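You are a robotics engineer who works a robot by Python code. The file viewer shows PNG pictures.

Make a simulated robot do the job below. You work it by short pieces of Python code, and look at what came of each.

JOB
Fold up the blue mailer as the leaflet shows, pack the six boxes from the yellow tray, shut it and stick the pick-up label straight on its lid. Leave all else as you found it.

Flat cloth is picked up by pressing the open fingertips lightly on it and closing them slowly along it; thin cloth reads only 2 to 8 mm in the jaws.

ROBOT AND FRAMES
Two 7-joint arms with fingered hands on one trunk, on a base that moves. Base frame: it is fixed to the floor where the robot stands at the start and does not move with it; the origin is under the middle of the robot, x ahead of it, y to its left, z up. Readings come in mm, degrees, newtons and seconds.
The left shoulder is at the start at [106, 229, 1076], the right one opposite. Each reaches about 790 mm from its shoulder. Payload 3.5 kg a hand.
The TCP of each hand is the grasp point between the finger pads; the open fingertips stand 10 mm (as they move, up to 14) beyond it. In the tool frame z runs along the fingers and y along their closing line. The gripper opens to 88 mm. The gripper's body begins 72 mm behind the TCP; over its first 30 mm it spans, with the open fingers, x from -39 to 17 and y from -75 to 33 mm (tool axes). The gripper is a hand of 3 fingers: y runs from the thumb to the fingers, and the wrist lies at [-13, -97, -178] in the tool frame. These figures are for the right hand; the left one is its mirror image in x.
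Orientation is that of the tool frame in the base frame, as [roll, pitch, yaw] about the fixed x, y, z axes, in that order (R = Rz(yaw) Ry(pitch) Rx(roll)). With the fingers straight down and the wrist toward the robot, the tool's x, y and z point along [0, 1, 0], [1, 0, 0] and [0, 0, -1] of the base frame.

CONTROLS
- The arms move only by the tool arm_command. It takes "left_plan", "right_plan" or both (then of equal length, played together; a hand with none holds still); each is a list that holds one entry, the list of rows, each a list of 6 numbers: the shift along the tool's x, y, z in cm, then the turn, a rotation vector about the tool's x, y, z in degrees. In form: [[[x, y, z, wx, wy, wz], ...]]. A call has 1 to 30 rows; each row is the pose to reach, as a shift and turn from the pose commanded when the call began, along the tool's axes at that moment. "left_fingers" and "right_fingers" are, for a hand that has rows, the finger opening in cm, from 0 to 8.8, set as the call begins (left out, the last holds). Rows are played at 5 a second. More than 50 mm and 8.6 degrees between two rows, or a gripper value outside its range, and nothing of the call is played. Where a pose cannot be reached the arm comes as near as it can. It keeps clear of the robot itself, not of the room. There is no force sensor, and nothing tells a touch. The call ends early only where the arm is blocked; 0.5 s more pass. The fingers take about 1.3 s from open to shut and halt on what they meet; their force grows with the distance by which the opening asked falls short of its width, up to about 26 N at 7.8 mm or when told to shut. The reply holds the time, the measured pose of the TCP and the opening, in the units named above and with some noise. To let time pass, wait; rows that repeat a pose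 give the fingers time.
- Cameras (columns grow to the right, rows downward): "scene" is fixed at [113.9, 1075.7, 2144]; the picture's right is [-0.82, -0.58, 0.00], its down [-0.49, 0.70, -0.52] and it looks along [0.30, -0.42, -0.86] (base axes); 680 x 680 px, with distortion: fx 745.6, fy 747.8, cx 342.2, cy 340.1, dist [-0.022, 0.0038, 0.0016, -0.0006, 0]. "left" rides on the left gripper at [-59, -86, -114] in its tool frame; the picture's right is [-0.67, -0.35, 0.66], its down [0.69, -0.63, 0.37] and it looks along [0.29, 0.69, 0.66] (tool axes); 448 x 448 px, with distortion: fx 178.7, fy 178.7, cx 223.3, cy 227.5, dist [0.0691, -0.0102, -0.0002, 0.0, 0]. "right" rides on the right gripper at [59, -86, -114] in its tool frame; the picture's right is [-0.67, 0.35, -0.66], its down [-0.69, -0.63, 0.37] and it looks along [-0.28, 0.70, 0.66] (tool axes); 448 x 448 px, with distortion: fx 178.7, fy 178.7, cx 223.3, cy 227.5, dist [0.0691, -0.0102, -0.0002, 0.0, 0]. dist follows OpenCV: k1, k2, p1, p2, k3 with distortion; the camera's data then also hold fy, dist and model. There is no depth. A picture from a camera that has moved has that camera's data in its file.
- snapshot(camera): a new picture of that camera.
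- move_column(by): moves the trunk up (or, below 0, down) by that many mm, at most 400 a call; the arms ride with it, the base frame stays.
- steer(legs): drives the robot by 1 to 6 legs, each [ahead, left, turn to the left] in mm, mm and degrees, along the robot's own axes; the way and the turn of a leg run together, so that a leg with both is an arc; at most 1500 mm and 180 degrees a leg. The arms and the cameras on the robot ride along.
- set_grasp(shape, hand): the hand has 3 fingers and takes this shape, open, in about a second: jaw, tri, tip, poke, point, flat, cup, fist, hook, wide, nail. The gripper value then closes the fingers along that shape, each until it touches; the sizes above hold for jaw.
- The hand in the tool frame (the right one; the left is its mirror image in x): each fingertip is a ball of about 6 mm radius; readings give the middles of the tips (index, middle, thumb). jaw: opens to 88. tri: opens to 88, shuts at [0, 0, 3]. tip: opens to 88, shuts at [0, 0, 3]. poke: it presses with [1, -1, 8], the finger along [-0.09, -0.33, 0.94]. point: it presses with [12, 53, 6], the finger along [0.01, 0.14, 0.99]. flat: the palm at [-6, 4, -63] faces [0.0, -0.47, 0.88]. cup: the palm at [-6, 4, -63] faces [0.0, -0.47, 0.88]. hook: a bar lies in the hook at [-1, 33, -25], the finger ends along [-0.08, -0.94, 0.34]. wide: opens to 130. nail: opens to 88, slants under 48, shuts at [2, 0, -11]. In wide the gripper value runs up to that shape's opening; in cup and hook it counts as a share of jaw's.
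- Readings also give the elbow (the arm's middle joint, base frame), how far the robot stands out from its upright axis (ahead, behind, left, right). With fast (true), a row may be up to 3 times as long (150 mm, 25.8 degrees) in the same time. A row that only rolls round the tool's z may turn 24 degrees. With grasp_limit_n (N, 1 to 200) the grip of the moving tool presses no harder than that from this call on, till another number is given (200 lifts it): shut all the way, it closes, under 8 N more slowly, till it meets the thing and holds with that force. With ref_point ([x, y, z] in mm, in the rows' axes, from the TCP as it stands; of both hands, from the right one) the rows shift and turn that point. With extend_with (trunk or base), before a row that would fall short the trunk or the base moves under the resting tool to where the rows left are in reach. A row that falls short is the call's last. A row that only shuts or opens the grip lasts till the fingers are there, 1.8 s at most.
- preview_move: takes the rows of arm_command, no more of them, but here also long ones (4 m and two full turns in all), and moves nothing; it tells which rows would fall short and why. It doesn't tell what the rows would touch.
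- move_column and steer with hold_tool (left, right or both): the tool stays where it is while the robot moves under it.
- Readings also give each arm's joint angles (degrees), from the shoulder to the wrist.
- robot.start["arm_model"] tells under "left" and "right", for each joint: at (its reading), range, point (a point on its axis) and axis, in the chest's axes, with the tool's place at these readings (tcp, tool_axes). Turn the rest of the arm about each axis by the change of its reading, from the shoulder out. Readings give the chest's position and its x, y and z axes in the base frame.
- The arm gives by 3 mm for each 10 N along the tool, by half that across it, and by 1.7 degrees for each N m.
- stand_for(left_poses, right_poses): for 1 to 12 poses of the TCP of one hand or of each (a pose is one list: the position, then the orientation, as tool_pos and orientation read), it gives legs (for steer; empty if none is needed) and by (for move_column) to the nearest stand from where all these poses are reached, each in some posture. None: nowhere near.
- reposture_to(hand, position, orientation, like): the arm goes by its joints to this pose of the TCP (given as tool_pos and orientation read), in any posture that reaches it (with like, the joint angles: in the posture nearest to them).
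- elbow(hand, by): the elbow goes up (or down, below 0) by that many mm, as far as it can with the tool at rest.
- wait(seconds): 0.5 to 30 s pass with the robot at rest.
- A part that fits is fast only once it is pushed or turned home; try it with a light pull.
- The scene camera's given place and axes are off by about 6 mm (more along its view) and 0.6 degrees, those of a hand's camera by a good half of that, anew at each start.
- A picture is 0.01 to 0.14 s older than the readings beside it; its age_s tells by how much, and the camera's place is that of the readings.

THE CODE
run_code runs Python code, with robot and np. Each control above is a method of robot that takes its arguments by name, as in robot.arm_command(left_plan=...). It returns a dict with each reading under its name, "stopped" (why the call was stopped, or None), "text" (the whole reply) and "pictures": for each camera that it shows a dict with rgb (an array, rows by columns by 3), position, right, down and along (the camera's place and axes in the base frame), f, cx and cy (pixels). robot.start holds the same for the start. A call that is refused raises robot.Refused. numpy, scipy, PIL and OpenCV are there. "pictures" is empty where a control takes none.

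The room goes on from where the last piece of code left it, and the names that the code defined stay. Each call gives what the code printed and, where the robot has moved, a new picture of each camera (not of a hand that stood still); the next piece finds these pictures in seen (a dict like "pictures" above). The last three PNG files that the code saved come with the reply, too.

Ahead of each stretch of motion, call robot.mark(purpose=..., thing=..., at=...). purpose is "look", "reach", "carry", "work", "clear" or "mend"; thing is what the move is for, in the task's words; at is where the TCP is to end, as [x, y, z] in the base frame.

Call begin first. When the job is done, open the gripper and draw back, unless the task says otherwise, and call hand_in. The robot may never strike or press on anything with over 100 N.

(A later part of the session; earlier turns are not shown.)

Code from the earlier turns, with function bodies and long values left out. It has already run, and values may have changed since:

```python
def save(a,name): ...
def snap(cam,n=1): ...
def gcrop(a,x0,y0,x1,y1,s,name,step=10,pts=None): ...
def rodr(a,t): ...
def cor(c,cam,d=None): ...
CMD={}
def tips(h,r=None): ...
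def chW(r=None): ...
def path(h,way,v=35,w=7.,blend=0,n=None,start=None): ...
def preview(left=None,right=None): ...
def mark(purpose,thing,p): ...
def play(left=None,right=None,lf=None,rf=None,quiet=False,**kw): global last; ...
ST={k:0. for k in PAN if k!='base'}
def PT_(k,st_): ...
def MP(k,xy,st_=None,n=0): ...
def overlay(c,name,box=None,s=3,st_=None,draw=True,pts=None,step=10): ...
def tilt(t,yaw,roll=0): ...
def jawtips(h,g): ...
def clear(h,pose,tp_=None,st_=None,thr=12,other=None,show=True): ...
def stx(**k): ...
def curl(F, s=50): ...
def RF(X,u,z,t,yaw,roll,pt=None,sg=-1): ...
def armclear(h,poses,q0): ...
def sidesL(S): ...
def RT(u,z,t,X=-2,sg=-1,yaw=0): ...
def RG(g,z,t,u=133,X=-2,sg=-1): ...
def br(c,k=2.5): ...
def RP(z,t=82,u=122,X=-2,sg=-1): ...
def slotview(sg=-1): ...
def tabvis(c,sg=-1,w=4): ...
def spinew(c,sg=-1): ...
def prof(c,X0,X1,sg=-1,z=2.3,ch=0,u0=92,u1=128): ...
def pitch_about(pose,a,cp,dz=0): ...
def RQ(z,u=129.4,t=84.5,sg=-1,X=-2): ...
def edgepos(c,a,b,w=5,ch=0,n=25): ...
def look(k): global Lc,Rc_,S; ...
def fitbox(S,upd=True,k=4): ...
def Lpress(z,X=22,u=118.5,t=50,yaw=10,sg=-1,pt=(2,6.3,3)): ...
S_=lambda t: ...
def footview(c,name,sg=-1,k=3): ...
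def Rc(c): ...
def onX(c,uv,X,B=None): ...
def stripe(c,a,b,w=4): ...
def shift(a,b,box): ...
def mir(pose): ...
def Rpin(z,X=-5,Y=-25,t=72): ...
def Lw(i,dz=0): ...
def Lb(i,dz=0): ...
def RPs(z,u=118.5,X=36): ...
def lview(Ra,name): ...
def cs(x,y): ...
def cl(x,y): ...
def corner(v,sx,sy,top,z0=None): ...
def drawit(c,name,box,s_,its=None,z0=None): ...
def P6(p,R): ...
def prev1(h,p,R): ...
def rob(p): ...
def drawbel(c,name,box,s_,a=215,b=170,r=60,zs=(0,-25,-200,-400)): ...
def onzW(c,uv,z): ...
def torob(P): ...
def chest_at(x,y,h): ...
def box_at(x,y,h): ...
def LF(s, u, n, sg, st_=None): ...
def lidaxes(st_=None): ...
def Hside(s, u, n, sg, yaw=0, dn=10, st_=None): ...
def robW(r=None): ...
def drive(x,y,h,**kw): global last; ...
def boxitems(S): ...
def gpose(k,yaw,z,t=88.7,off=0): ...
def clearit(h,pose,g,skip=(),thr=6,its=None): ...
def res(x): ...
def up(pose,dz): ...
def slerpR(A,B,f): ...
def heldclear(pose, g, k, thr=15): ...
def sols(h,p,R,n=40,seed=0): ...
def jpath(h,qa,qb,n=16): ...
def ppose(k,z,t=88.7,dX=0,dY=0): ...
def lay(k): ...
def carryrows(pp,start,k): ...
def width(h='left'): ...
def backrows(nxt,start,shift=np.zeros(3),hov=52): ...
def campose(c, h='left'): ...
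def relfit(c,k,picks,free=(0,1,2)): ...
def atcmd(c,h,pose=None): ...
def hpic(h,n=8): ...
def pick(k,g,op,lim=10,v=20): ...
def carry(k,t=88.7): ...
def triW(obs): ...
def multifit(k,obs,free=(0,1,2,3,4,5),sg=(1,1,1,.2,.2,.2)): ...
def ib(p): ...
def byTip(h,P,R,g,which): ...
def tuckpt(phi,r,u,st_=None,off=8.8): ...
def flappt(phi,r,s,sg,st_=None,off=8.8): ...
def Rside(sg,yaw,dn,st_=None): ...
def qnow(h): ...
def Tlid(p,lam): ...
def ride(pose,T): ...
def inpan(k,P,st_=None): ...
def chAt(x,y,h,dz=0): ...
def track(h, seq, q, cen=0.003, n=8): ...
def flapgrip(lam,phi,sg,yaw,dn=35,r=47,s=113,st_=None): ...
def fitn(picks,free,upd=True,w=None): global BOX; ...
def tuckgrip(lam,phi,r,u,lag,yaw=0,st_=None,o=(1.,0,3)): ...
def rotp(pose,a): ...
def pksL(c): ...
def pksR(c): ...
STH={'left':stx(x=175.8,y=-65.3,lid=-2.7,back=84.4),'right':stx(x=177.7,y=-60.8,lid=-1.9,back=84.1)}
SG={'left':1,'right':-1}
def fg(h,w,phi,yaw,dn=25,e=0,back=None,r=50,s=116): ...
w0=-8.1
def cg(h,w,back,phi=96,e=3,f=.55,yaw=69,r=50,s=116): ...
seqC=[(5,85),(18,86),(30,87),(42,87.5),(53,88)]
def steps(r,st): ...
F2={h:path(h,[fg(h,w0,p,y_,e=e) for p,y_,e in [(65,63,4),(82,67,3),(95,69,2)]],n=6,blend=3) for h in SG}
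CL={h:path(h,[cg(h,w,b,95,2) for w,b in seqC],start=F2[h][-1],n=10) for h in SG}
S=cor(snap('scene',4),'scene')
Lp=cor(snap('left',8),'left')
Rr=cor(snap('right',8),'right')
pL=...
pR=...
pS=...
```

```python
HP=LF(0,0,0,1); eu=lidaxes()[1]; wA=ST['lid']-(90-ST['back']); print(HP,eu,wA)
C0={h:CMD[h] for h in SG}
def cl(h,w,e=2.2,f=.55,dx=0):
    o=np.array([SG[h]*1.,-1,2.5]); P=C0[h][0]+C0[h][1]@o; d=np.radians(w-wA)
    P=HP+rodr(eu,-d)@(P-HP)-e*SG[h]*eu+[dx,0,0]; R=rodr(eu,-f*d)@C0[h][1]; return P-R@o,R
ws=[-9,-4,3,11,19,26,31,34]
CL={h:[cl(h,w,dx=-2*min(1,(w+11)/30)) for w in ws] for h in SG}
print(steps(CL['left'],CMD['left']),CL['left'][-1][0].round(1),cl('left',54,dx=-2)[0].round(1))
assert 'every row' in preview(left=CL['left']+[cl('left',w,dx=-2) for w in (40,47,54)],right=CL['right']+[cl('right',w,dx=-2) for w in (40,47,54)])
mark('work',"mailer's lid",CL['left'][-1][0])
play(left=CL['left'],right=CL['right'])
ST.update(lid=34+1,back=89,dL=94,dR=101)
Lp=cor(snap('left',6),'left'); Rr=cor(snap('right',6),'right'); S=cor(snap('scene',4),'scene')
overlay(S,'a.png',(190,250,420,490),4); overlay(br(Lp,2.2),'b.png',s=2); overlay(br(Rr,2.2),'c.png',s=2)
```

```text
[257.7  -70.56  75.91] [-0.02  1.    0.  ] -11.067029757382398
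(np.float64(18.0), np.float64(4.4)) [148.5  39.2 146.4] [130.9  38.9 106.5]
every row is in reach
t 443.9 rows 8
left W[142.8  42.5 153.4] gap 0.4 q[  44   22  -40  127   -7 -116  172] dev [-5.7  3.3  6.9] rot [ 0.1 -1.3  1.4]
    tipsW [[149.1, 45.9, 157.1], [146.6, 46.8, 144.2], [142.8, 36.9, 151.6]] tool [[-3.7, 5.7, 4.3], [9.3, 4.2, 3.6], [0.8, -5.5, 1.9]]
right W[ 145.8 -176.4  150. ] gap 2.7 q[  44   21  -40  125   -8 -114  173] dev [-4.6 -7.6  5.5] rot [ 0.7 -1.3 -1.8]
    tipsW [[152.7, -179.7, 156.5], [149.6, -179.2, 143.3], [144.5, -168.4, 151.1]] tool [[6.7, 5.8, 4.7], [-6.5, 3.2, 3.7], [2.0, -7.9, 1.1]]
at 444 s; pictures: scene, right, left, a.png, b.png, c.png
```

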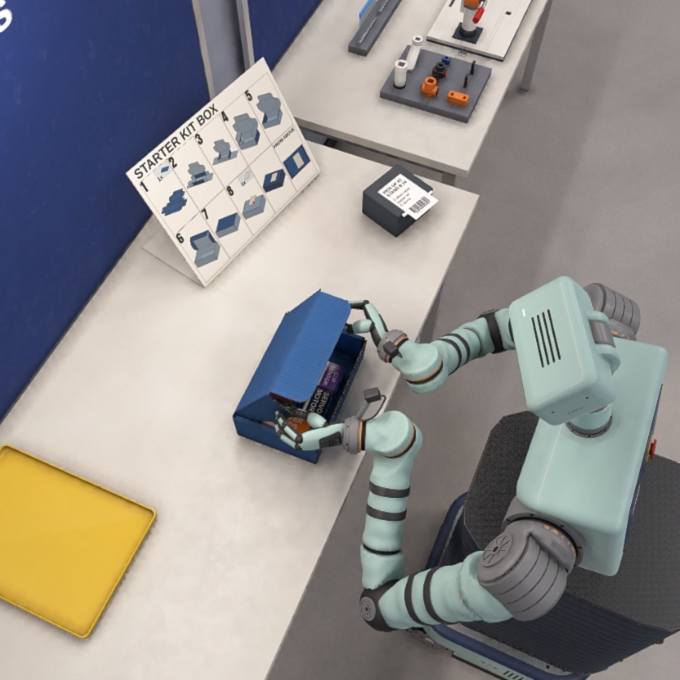

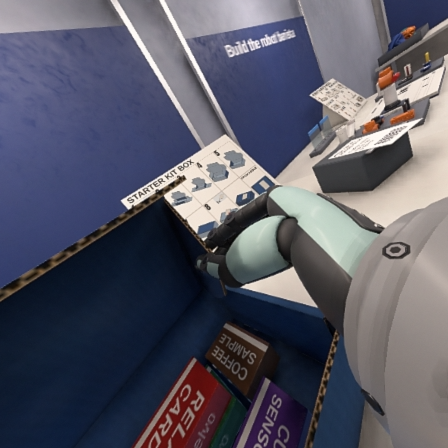

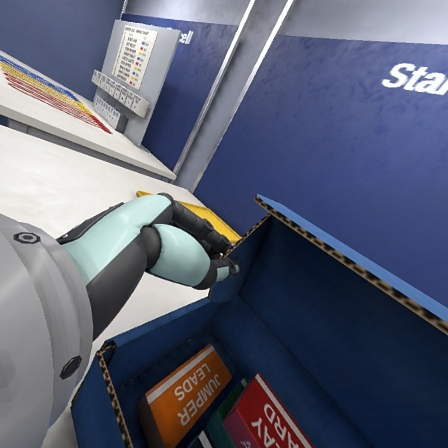

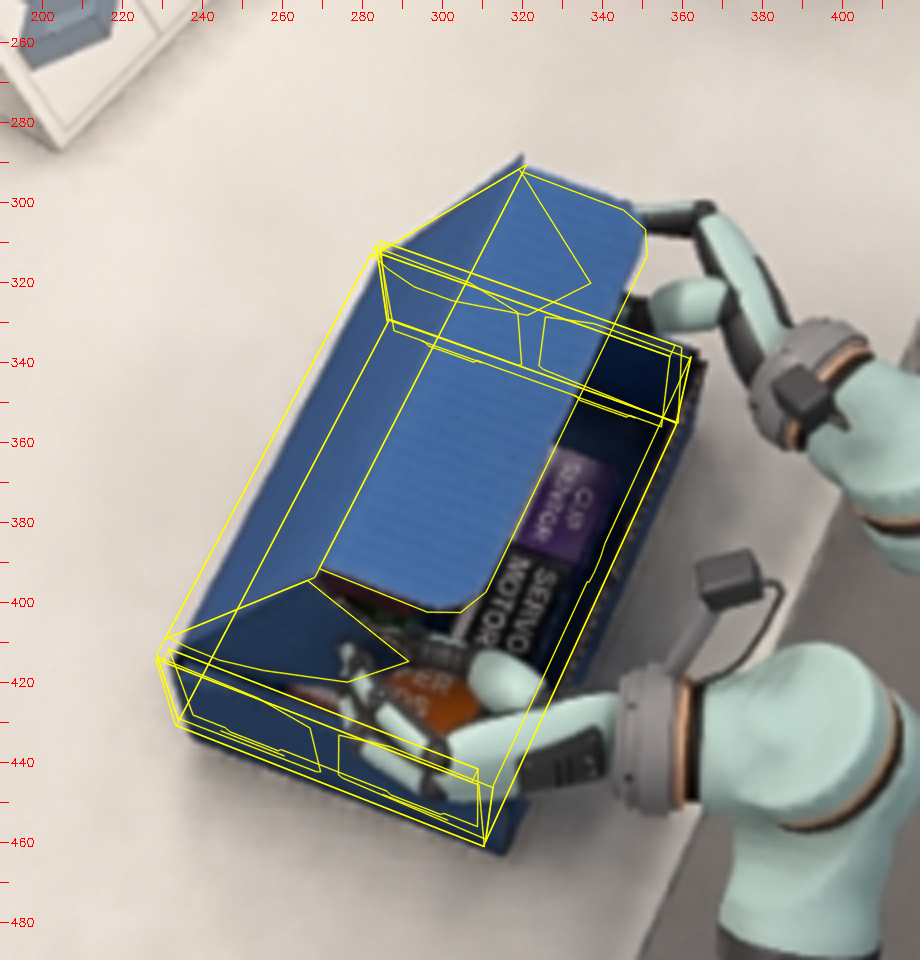

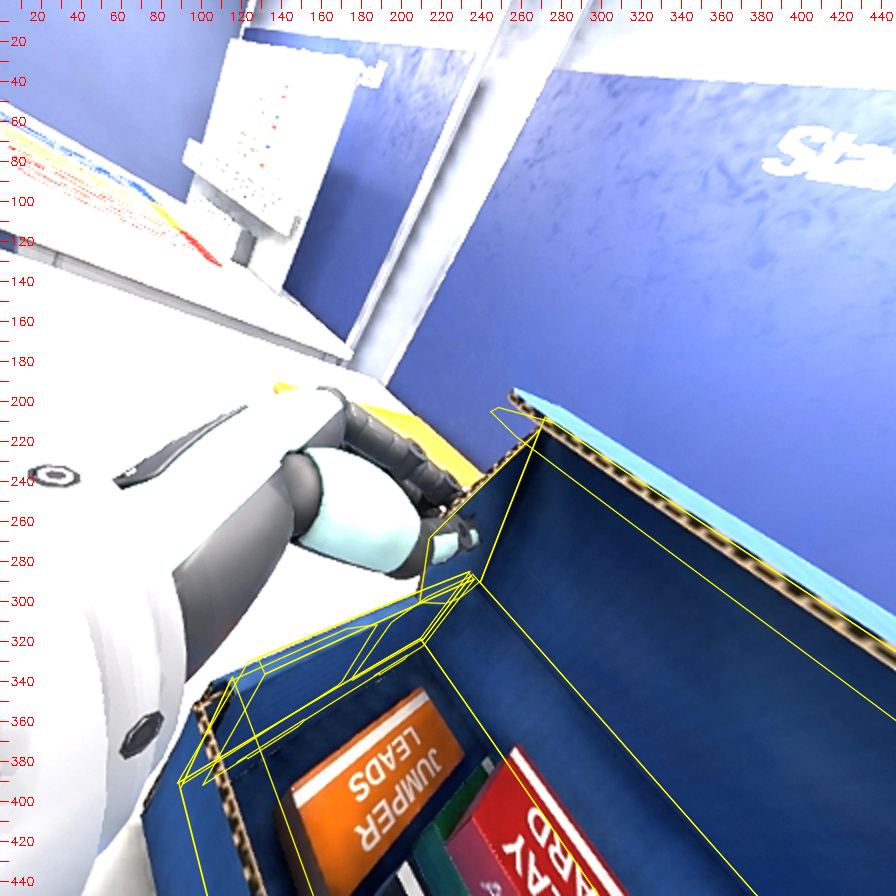

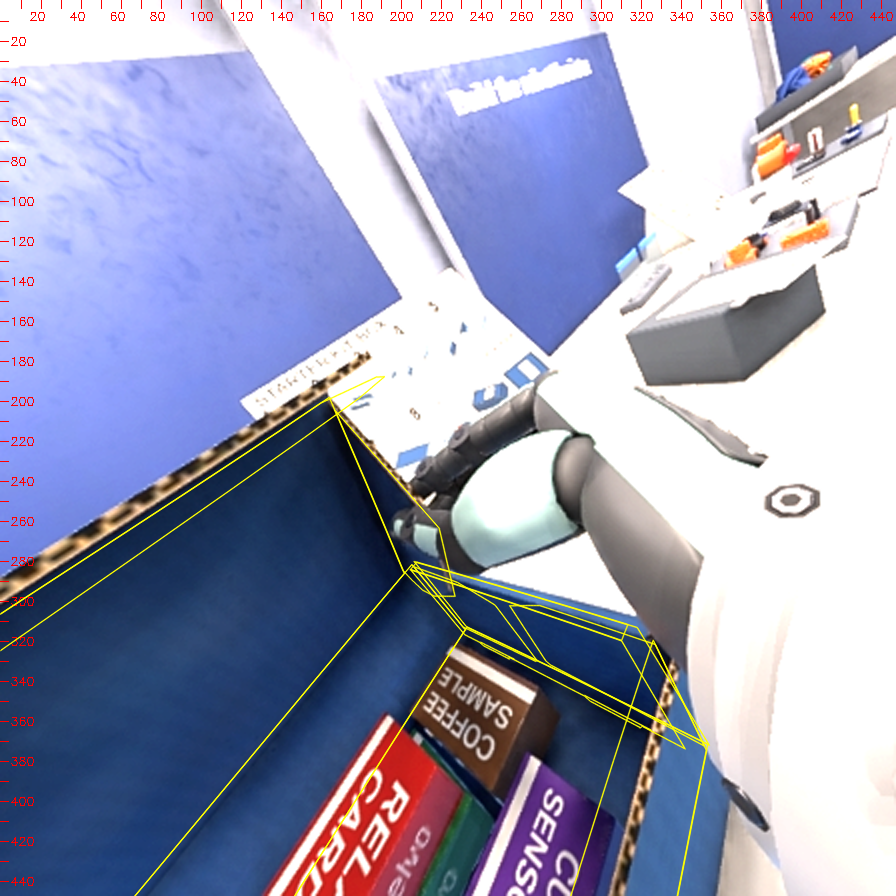

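```python
Lp=cor(snap('left',14),'left'); Rr=cor(snap('right',14),'right'); S=cor(snap('scene',10),'scene')
def gam(c,g=.5,k=1.3):
    return np.clip(255*k*(c['rgb']/255.)**g-40,0,255).astype(np.uint8)
save(gcrop(gam(Lp),170,230,280,340,9,'a.png'),'a.png')
save(gcrop(gam(Rr),170,230,280,340,9,'b.png'),'b.png')
save(gcrop(gam(S),220,380,330,470,9,'c.png'),'c.png')
```

```text
at 444 s; pictures: a.png, b.png, c.png
```

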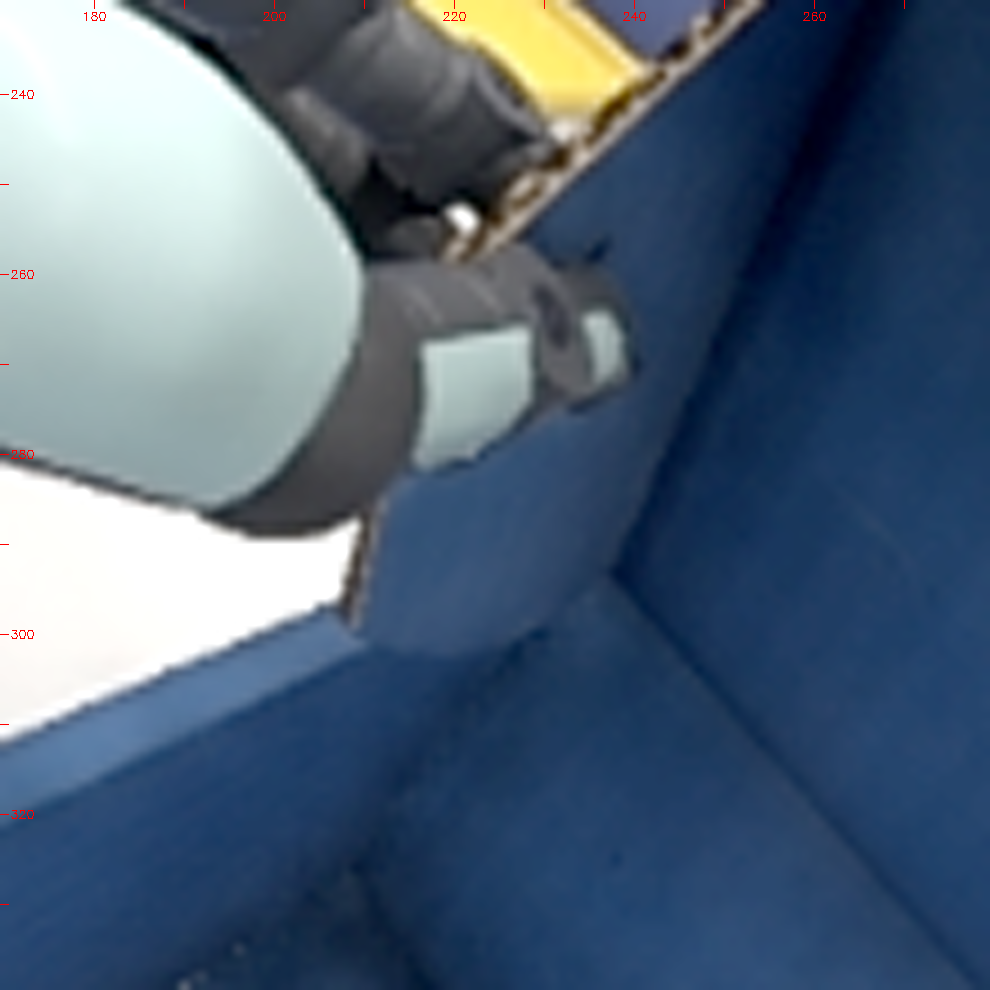

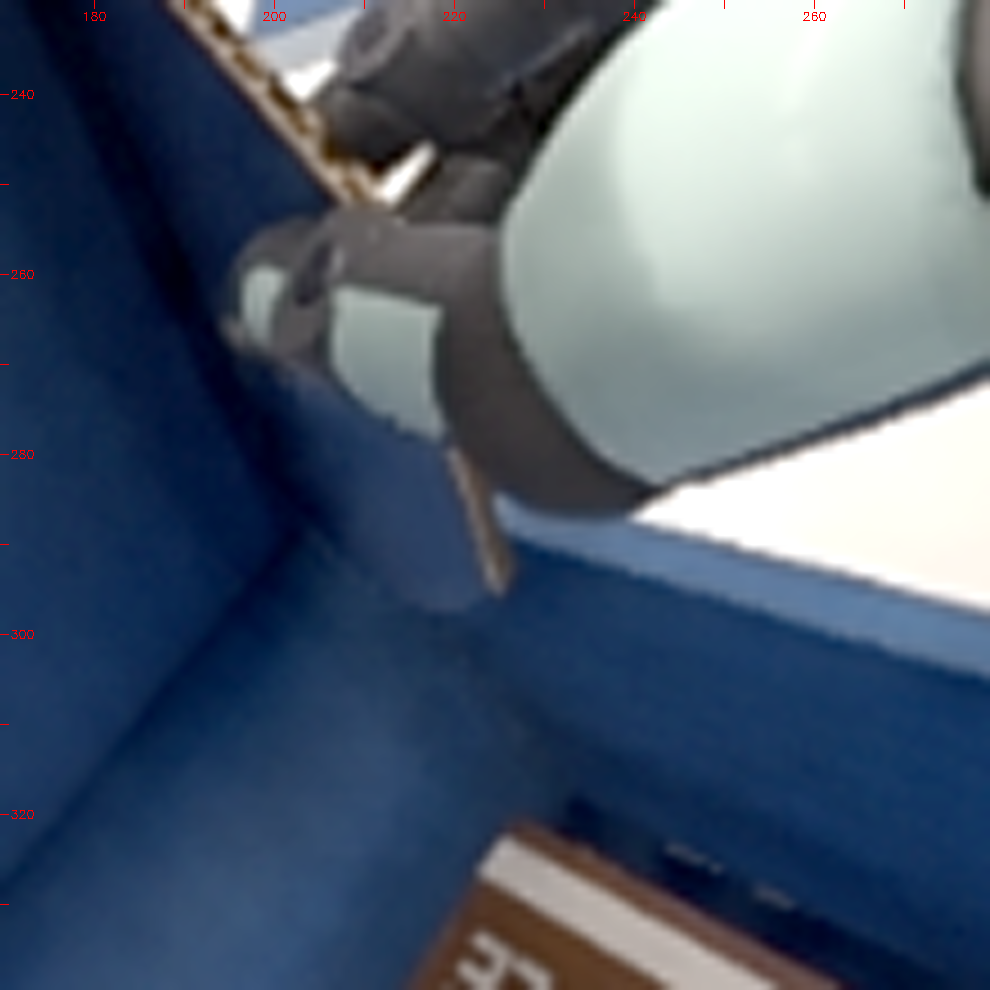

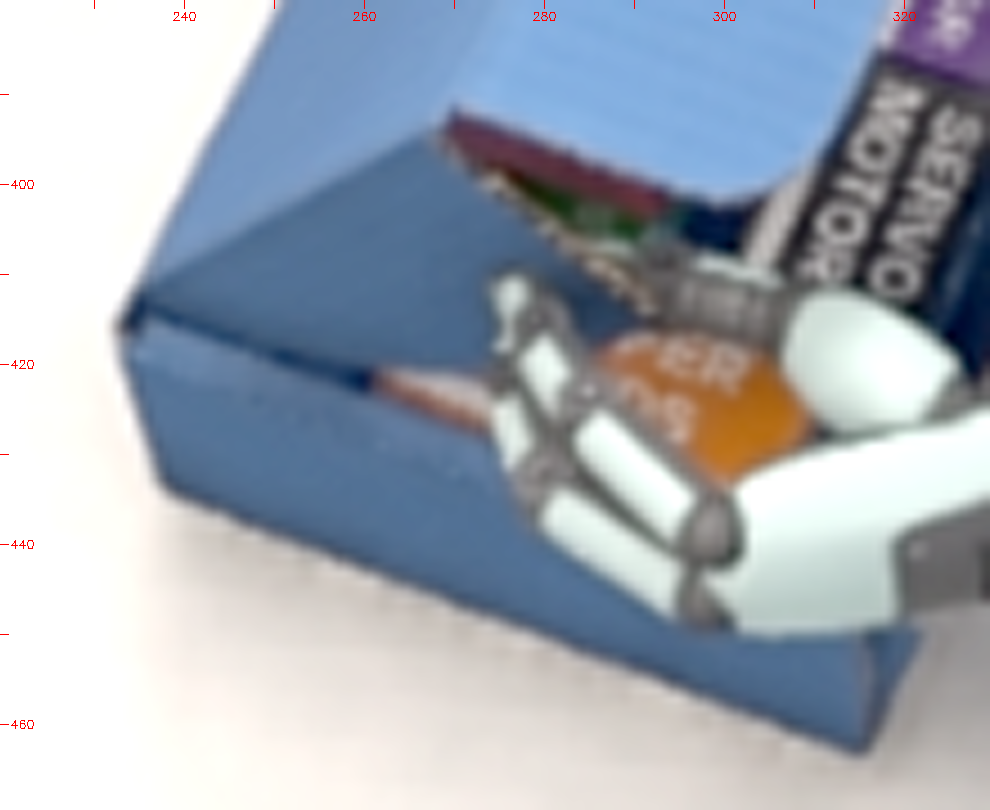

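```python
pS=[(S,'base',(81.5,125),-1.5,(237.5,434)),(S,'base',(-81.5,125),-1.5,(315.5,463)),(S,'front',(-156.5,122.5),-1,(321.5,449.5)),(S,'front',(-156.5,-122.5),-1,(366,340)),(S,'lid',(316,114),-1.5,(268.5,393.5)),(S,'lid',(316,-114),-1.5,(319.5,288.5)),(S,'back',(156.5,122.5),-1.5,(232.5,415.5)),(S,'tuck',(366,109.5),-1.5,(295,401.5))]
pL=[(Lp,'dL',(226,180),1.5,(209.5,299.5)),(Lp,'lid',(158,112.5),1.5,(238,293)),(Lp,'base',(80,116.5),1.5,(209,326))]
pR=[(Rr,'dR',(226,-180),1.5,(224,295.5)),(Rr,'lid',(158,-112.5),1.5,(203,287))]
fitn(pS,['x','y','th','lid','back','tuck','front'],upd=False)
fitn(pS+pL+pR,['x','y','th','lid','back','dL','dR','tuck'])
HP=LF(0,0,0,1); eu=lidaxes()[1]; print(HP,ST['lid']-(90-ST['back']))
for h in SG: print(h,(inpan('lid',tips(h))-[156.5,0,0]).round(1).tolist())
overlay(S,'a.png',(190,250,420,490),4); overlay(br(Lp,2.2),'b.png',s=2); overlay(br(Rr,2.2),'c.png',s=2)
```

```text
{'x': 164.8, 'y': -71.1, 'th': 2.2, 'lid': 31.3, 'back': 89.4, 'tuck': 62.9, 'front': 81.3} [[0.2, 0.3], [-0.3, -0.1], [-0.8, -1.2], [2.2, 0.3], [-0.4, -0.6], [-0.6, 0.3], [-0.3, 0.8], [3.6, -0.0]]
{'x': 163.0, 'y': -71.8, 'th': 1.6, 'lid': 32.0, 'back': 88.1, 'dL': 95.1, 'dR': 101.8, 'tuck': 67.5} [[1.1, -0.6], [0.0, 0.2], [-4.1, -2.4], [0.9, -0.2], [-2.2, -2.2], [-0.5, -0.5], [-0.6, -0.6], [1.6, 0.1], [-0.5, 0.5], [-2.2, -0.7], [-1.2, -1.3], [0.8, 0.9], [0.1, 1.4]]
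[247.04 -69.44  75.96] 30.10233784312242
left [[117.6, 118.1, 41.2], [107.7, 119.1, 49.7], [116.2, 109.2, 49.6]]
right [[118.5, -107.5, 44.0], [108.7, -106.9, 53.2], [117.8, -96.0, 53.4]]
at 444 s; pictures: a.png, b.png, c.png
```

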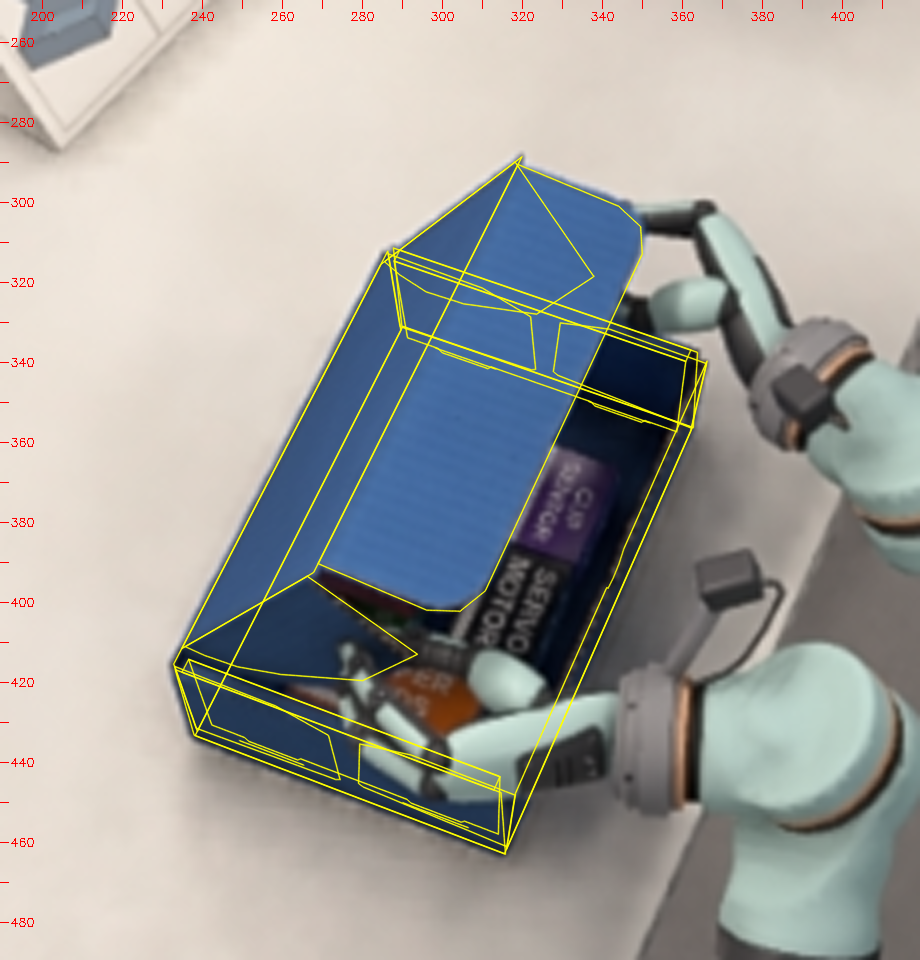

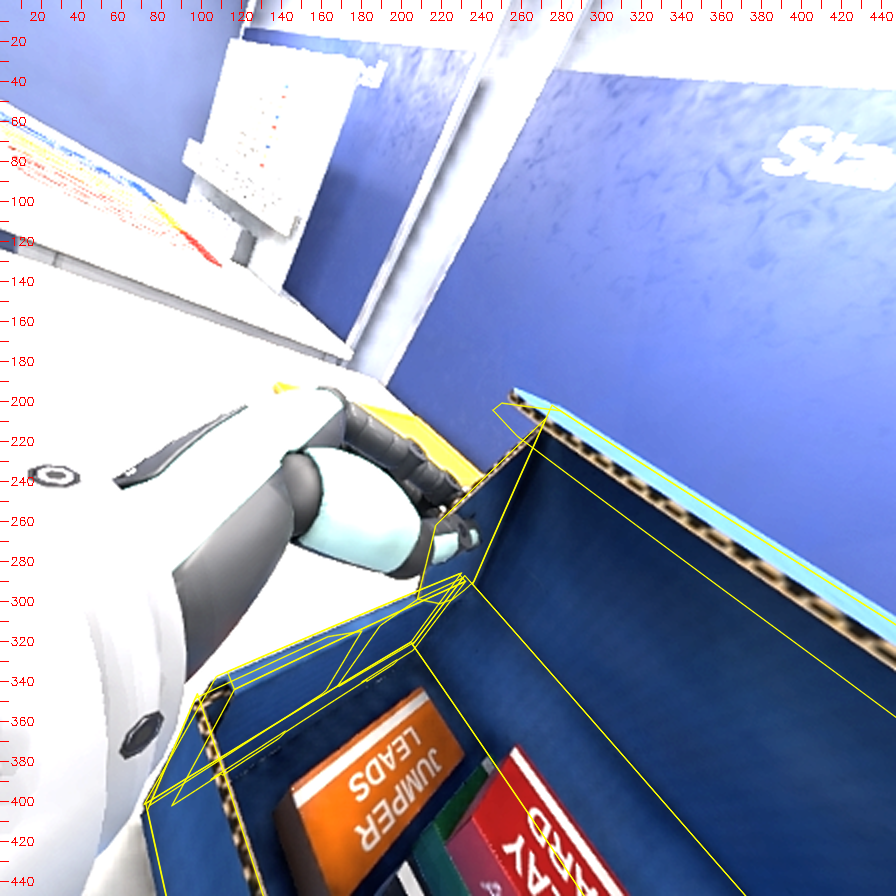

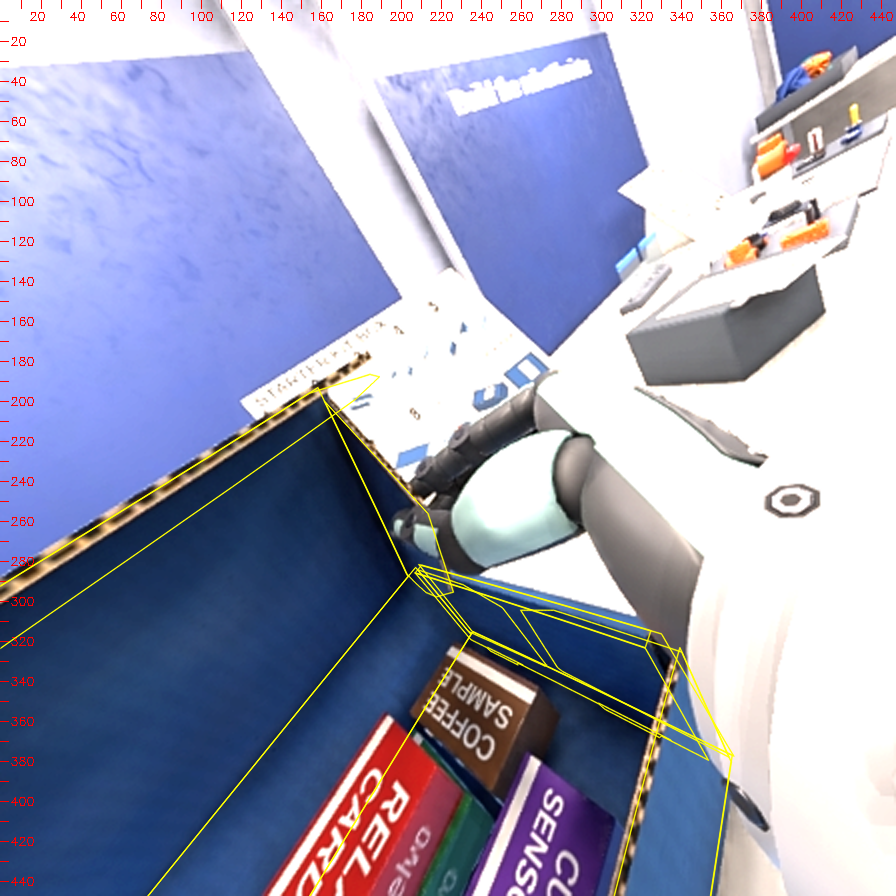

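```python
wA=30.1; C0={h:CMD[h] for h in SG}
def cl2(h,w,out,f=.5):
    o=np.array([SG[h]*1.,-1,2.5]); P=C0[h][0]+C0[h][1]@o; rad=P-HP; rad-=eu*(rad@eu); rad/=np.linalg.norm(rad); d=np.radians(w-wA)
    P=HP+rodr(eu,-d)@(P+out*rad-HP); R=rodr(eu,-f*d)@C0[h][1]; return P-R@o,R
OUT={'left':7,'right':5.5}
CL={h:[cl2(h,w,OUT[h]*k_) for w,k_ in ((32,.4),(36,.8),(41,1),(46,1),(50,1),(53,1),(54.5,1))] for h in SG}
s_=stx(lid=56,back=88.5,dL=94,dR=101,tuck=58)
for h in SG: print(h,CL[h][-1][0].round(1),end=''); clear(h,CL[h][-1],3,st_=s_,thr=16)
assert 'every row' in preview(left=CL['left'],right=CL['right'])
mark('work',"mailer's lid",CL['left'][-1][0])
play(left=CL['left'],right=CL['right'])
ST.update(lid=55,back=88.5,tuck=59)
Lp=cor(snap('left',6),'left'); Rr=cor(snap('right',6),'right'); S=cor(snap('scene',4),'scene')
overlay(S,'a.png',(190,250,420,490),4); overlay(br(Lp,2.2),'b.png',s=2); overlay(br(Rr,2.2),'c.png',s=2)
```

```text
left [121.2  38.4 102.6]    idxT-dL -2, thbT-dL -1, thb-dL 0, midT-dL 1, idx-dL 2, mid-dL 5, thb-front 11, midT-sL 11, mid-sL 11, midT-iL 13, mid-oL 13, mid-iL 13, midT-oL 13, thb-sL 15, thb-iL 15, mid-eFL 15, midT-eFL 16, thb-eFL 16
right [ 125.7 -169.5   98.7]    idx-dR -6, midT-dR -6, idxT-dR -5, mid-dR -2, mid-sR 7, thbT-dR 7, thb-front 7, thb-dR 8, mid-oR 8, palm-front 8, mid-iR 8, palm-eFR 10, mid-eFR 11, mid-front 11, palm-oR 12, midT-sR 13, midT-iR 13, palm-sR 16
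every row is in reach
t 445.7 rows 7
left W[117.2  39.6 106.5] gap 0.3 q[ 27  17 -41 122 -44 -90 174] dev [-4.   1.1  3.8] rot [-0.1 -1.3  0.9]
    tipsW [[121.9, 44.0, 113.5], [122.9, 43.9, 98.4], [117.5, 34.0, 104.7]] tool [[-5.6, 6.9, 3.5], [9.3, 4.2, 3.6], [0.8, -5.5, 1.9]]
right W[ 123.7 -176.3  104. ] gap 3.1 q[ 27  14 -39 120 -45 -85 173] dev [-2.  -6.8  5.3] rot [ 0.3 -0.7 -1.2]
    tipsW [[128.8, -179.8, 110.1], [128.1, -180.1, 98.5], [122.3, -168.2, 104.8]] tool [[5.1, 5.8, 4.1], [-6.3, 4.0, 2.7], [2.0, -7.9, 1.1]]
at 446 s; pictures: scene, right, left, a.png, b.png, c.png
```

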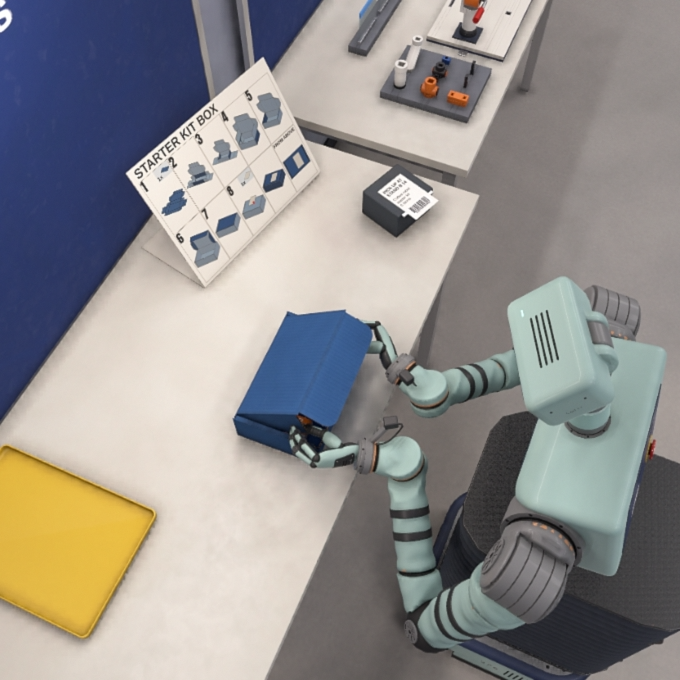

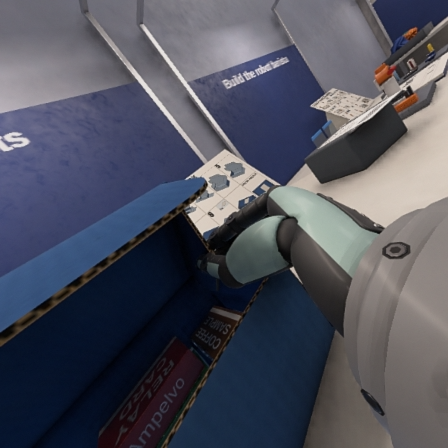

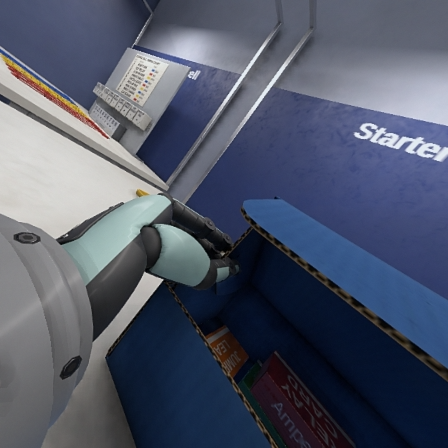

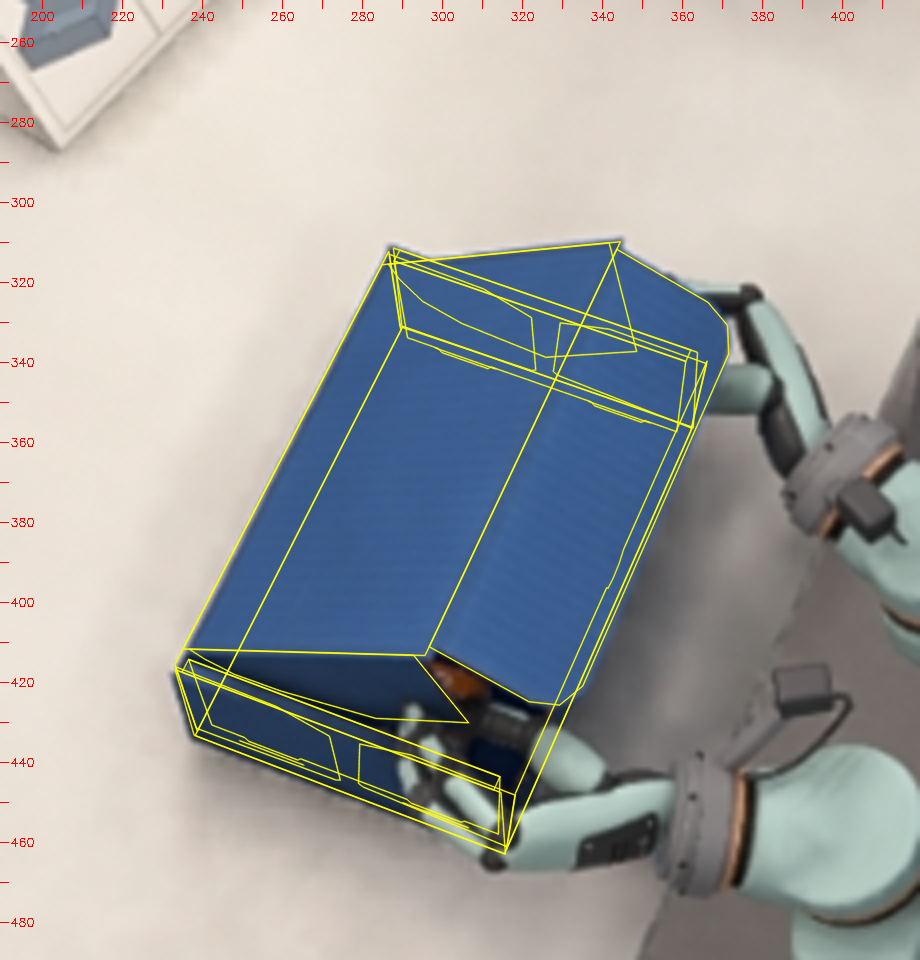

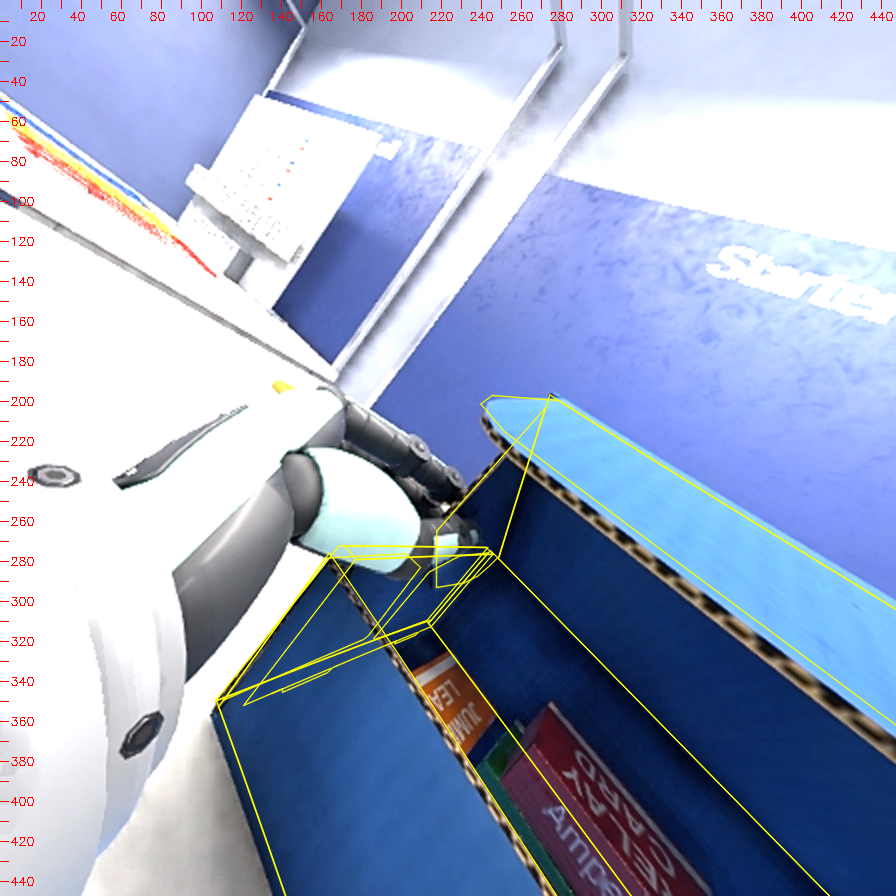

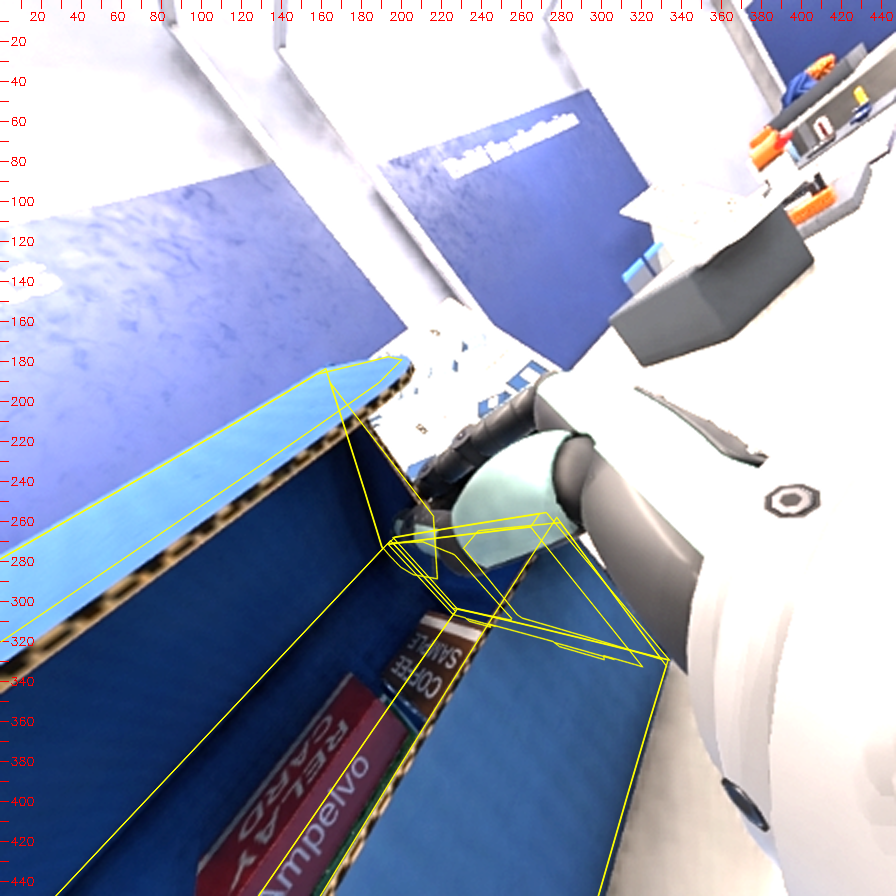

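```python
ST.update(tuck=63,lid=55,dL=90,dR=90)
def trl(R):
    z=R[:,2]; t=np.degrees(np.arcsin(-z[2])); y=np.degrees(np.arctan2(z[1],z[0])); M=tilt(t,y).T@R; return np.round([t,y,np.degrees(np.arctan2(M[1,0],M[0,0]))])
print(trl(CMD['left'][1]),trl(CMD['right'][1]))
def sAl(al,phi,back=87): return stx(lid=90-al+(90-back),back=back,tuck=phi)
def onpanel(h,k,xy,R,st_,press=0,g=0):
    # pose whose nearest fingertip lies on the panel's outer face, the tips' middle over xy
    T=PT_(k,st_); n=-T[:3,2]; P=MP(k,xy,st_); t=jawtips(h,g)@R.T; c=t.mean(0); c=c-n*(c@n)
    return P+n*(8.6-press)-c-n*(t@n).min(),R
c1=chW()
for RR in (tilt(92,25),tilt(88,0),tilt(85,40)):
    P=[('now',*CMD['right'],c1),('out',CMD['right'][0]+[-45,-25,8],CMD['right'][1],c1),('mid',np.array([85.,-230,170]),slerpR(CMD['right'][1],RR,.5),c1)]+[('a%d'%a,*onpanel('right','lid',(156.5+88,-50),RR,sAl(a,90)),c1) for a in(38,20,0)]
    track('right',P,qnow('right')); clear('right',P[3][1:3],0,st_=sAl(38,63),thr=10)
for roll in (-60,-35,0):
    P=[('now',*CMD['left'],c1),('out',CMD['left'][0]+[-45,25,8],CMD['left'][1],c1)]+[('a%d'%a,*onpanel('left','tuck',(316+r_,25),tilt(t,-15,roll),sAl(a,p)),c1) for a,p,r_,t in((38,63,52,48),(30,95,48,36),(20,99,44,30))]
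    track('left',P,qnow('left')); clear('left',P[-1][1:3],0,st_=sAl(20,99),thr=10,other=('right',onpanel('right','lid',(156.5+88,-50),tilt(92,25),sAl(20,90)),jawtips('right',0)))
```

```text
[ -2. -19. -79.] [-3. 19. 81.]
  now      [ 14.  -9. -24. 117. -66. -50. 152.] err 0.0 0.0 elb [-314. -241.  -51.] wr [ -72. -138.   63.]
  out      [  4.  -8. -26. 128. -64. -48. 147.] err 0.0 0.0 elb [-361. -251.  -52.] wr [-117. -163.   71.]
  mid      [  34.   20.    2.  142.   51. -105.   86.] err 33.4 4.7 elb [-193. -390.  -16.] wr [ -75. -307.  233.]
  a38      [  84.   37.  -39.   94.   90. -109.   69.] err 0.0 0.0 elb [ -25. -390.  197.] wr [ 109. -171.  324.]
  a20      [ 87.  45. -51. 100.  90. -97.  72.] err 0.0 0.0 elb [ -32. -418.  220.] wr [  92. -171.  300.]
  a0       [ 86.  47. -57. 103.  86. -90.  74.] err 0.0 0.0 elb [ -36. -428.  220.] wr [  83. -171.  269.]
    thbT-lid 1, thb-lid 2, idxT-lid 6, midT-lid 9, idx-lid 10
  now      [ 14.  -9. -24. 117. -66. -50. 152.] err 0.0 0.0 elb [-314. -241.  -51.] wr [ -72. -138.   63.]
  out      [  4.  -8. -26. 128. -64. -48. 147.] err 0.0 0.0 elb [-361. -251.  -52.] wr [-117. -163.   71.]
  mid      [  37.   -0.    0.  142.   33. -118.   85.] err 36.3 5.6 elb [-191. -285.  -28.] wr [ -77. -264.  235.]
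  a38      [  71.   -7.    1.   97.   44. -145.   72.] err 3.4 0.6 elb [ -74. -207.   89.] wr [  84. -133.  318.]
  a20      [  65.   -9.   -1.  102.   42. -145.   71.] err 0.0 0.0 elb [ -93. -205.   65.] wr [  66. -133.  293.]
  a0       [  60.   -5.   -7.  104.   43. -141.   73.] err 0.0 0.0 elb [-104. -229.   43.] wr [  57. -133.  262.]
    thbT-lid 1, thb-lid 2, midT-lid 8, idxT-lid 9
  now      [ 14.  -9. -24. 117. -66. -50. 152.] err 0.0 0.0 elb [-314. -241.  -51.] wr [ -72. -138.   63.]
  out      [  4.  -8. -26. 128. -64. -48. 147.] err 0.0 0.0 elb [-361. -251.  -52.] wr [-117. -163.   71.]
  mid      [ 28.  32.   1. 142.  48. -80.  80.] err 23.9 3.1 elb [-222. -454.    1.] wr [ -79. -327.  215.]
  a38      [ 79.  41. -36.  97.  89. -94.  48.] err 0.0 0.0 elb [ -38. -415.  184.] wr [ 108. -203.  312.]
  a20      [ 79.  46. -43. 102.  87. -87.  50.] err 0.0 0.0 elb [ -46. -436.  189.] wr [  91. -204.  288.]
  a0       [ 77.  48. -47. 105.  83. -81.  51.] err 0.0 0.0 elb [ -54. -447.  183.] wr [  82. -204.  256.]
    thbT-lid 1, thb-lid 2, idxT-lid 5, idx-lid 9
  now      [ 12.  -8. -24. 120. -66. -51. 150.] err 0.0 0.0 elb [-315.  115.  -53.] wr [-76.   8.  66.]
  out      [  3.  -7. -26. 130. -65. -48. 146.] err 0.0 0.0 elb [-362.  125.  -52.] wr [-121.   33.   74.]
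  a38      [  46.  -17.  -34.  124.   -9. -138.  117.] err 0.0 0.0 elb [-180.   40.    7.] wr [-110.  -84.  257.]
  a30      [  36.   -6.  -43.  124.  -23. -117.  124.] err 0.0 0.0 elb [-207.  101.  -29.] wr [-115.  -80.  175.]
  a20      [  28.   -4.  -45.  121.  -35. -103.  127.] err 0.0 0.0 elb [-243.  117.  -44.] wr [-122.  -78.  128.]
    idxT-tuck 1, idx-tuck 2, midT-tuck 3, midT-front 4, mid-tuck 4, thbT-front 5, thb-front 6, mid-front 6, thbT-tuck 8
  now      [ 12.  -8. -24. 120. -66. -51. 150.] err 0.0 0.0 elb [-315.  115.  -53.] wr [-76.   8.  66.]
  out      [  3.  -7. -26. 130. -65. -48. 146.] err 0.0 0.0 elb [-362.  125.  -52.] wr [-121.   33.   74.]
  a38      [  43.   -8.  -36.  132.   -6. -122.   90.] err 0.0 0.0 elb [-178.   85.  -12.] wr [-121.  -47.  237.]
  a30      [  34.    4.  -45.  129.  -23. -101.  101.] err 0.0 0.0 elb [-205.  156.  -37.] wr [-124.  -44.  152.]
  a20      [ 27.   6. -47. 126. -38. -86. 106.] err 0.0 0.0 elb [-241.  172.  -49.] wr [-127.  -43.  104.]
    midT-tuck 1, idxT-tuck 2, mid-tuck 3, thbT-front 3, thb-front 3, idx-tuck 3, midT-front 8, thbT-tuck 8
  now      [ 12.  -8. -24. 120. -66. -51. 150.] err 0.0 0.0 elb [-315.  115.  -53.] wr [-76.   8.  66.]
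  out      [  3.  -7. -26. 130. -65. -48. 146.] err 0.0 0.0 elb [-362.  125.  -52.] wr [-121.   33.   74.]
  a38      [  40.    2.  -30.  140.   12. -106.   54.] err 0.8 0.1 elb [-171.  141.  -21.] wr [-114.   12.  229.]
  a30      [ 28.  12. -38. 136. -14. -72.  56.] err 0.0 0.0 elb [-224.  204.  -43.] wr [-115.   15.  143.]
  a20      [ 22.  14. -40. 131. -32. -56.  62.] err 0.0 0.0 elb [-259.  220.  -50.] wr [-118.   15.   94.]
    thbT-front 1, midT-tuck 1, thb-front 2, mid-tuck 3, idxT-tuck 5, idx-tuck 7, thbT-tuck 8
at 446 s; pictures: none, as the robot has not moved
```

```python
def onp(h,k,xy,R,st_,press=0,g=0,sel=(0,1,2)):
    T=PT_(k,st_); n=-T[:3,2]; P=MP(k,xy,st_); t=(jawtips(h,g)@R.T)[list(sel)]; c=t.mean(0); c=c-n*(c@n)
    return P+n*(8.6-press)-c-n*(t@n).min(),R
RRl=tilt(85,35); GL=34
def Lt(al,phi,r,t,press=0,u=15): return onp('left','tuck',(316+r,u),tilt(t,-14,-10),sAl(al,phi),press,GL,(0,1))
def Rl(al,press=0,s=88,u=-50): return onp('right','lid',(156.5+s,u),RRl,sAl(al,90),press,0)
hL=Lt(44,63,54,50,-10); hR=Rl(45,-8)
L0_,R0_=CMD['left'],CMD['right']
l1=(L0_[0]+[-3,2,4],L0_[1]); r1=(R0_[0]+[-2,-5,5],R0_[1])
wl=[l1,(L0_[0]+[-42,17,8],L0_[1]),(np.array([58.,66,140]),slerpR(L0_[1],hL[1],.25)),(np.array([52.,35,185]),slerpR(L0_[1],hL[1],.6)),(hL[0]+[-8,20,14],slerpR(L0_[1],hL[1],.92)),hL]
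wr=[r1,(R0_[0]+[-36,-24,9],R0_[1]),(np.array([100.,-232,128]),slerpR(R0_[1],hR[1],.2)),(np.array([150.,-235,165]),slerpR(R0_[1],hR[1],.6)),(hR[0]+[0,-45,16],slerpR(R0_[1],hR[1],.92)),hR]
rL=[l1]+path('left',wl[1:],n=20,blend=14,start=l1); rR=[r1]+path('right',wr[1:],n=20,blend=14,start=r1)
print(steps(rL,L0_),steps(rR,R0_),hL[0].round(),hR[0].round())
for al in (36,46):
    s_=sAl(al,63)
    for i,(a,b) in enumerate(zip(rL,rR)):
        x=clear('left',a,GL,st_=s_,thr=5,other=('right',b,jawtips('right',24)),show=False); y=clear('right',b,24,st_=s_,thr=5,show=False)
        if x or y: print(al,i,x,'|',y)
t=preview(left=rL,right=rR)
```

```text
(np.float64(21.9), np.float64(4.9)) (np.float64(27.1), np.float64(7.0)) [ 56. -60. 175.] [ 201. -121.  156.]
36 0  | idxT-dR -4, midT-dR -2, idx-dR -1, mid-dR 1
36 1  | idxT-dR 4
46 0  | idxT-dR -4, idx-dR -1, midT-dR -0, mid-dR 3
46 16  | thbT-dR -1, thb-dR 1, thbT-lid 1, thb-lid 2
46 17  | thb-lid 1, thbT-lid 1, thb-dR 3, thbT-dR 3
46 19  | thbT-lid 2, thb-lid 2
46 20  | thbT-lid -0, thb-lid 0
left hand would fall short: row 9, 10, 11, 12, 13, 14, 15, 16, 17, 18, 19, 20, 21 (row 9: joint 4 at its end (1 is at the shoulder); short by 10.0 mm and 6.0 degrees; another posture of the arm reaches the last pose; with extend_with the robot looks for a place from which the rows are in reach)
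at 446 s; pictures: scene
```

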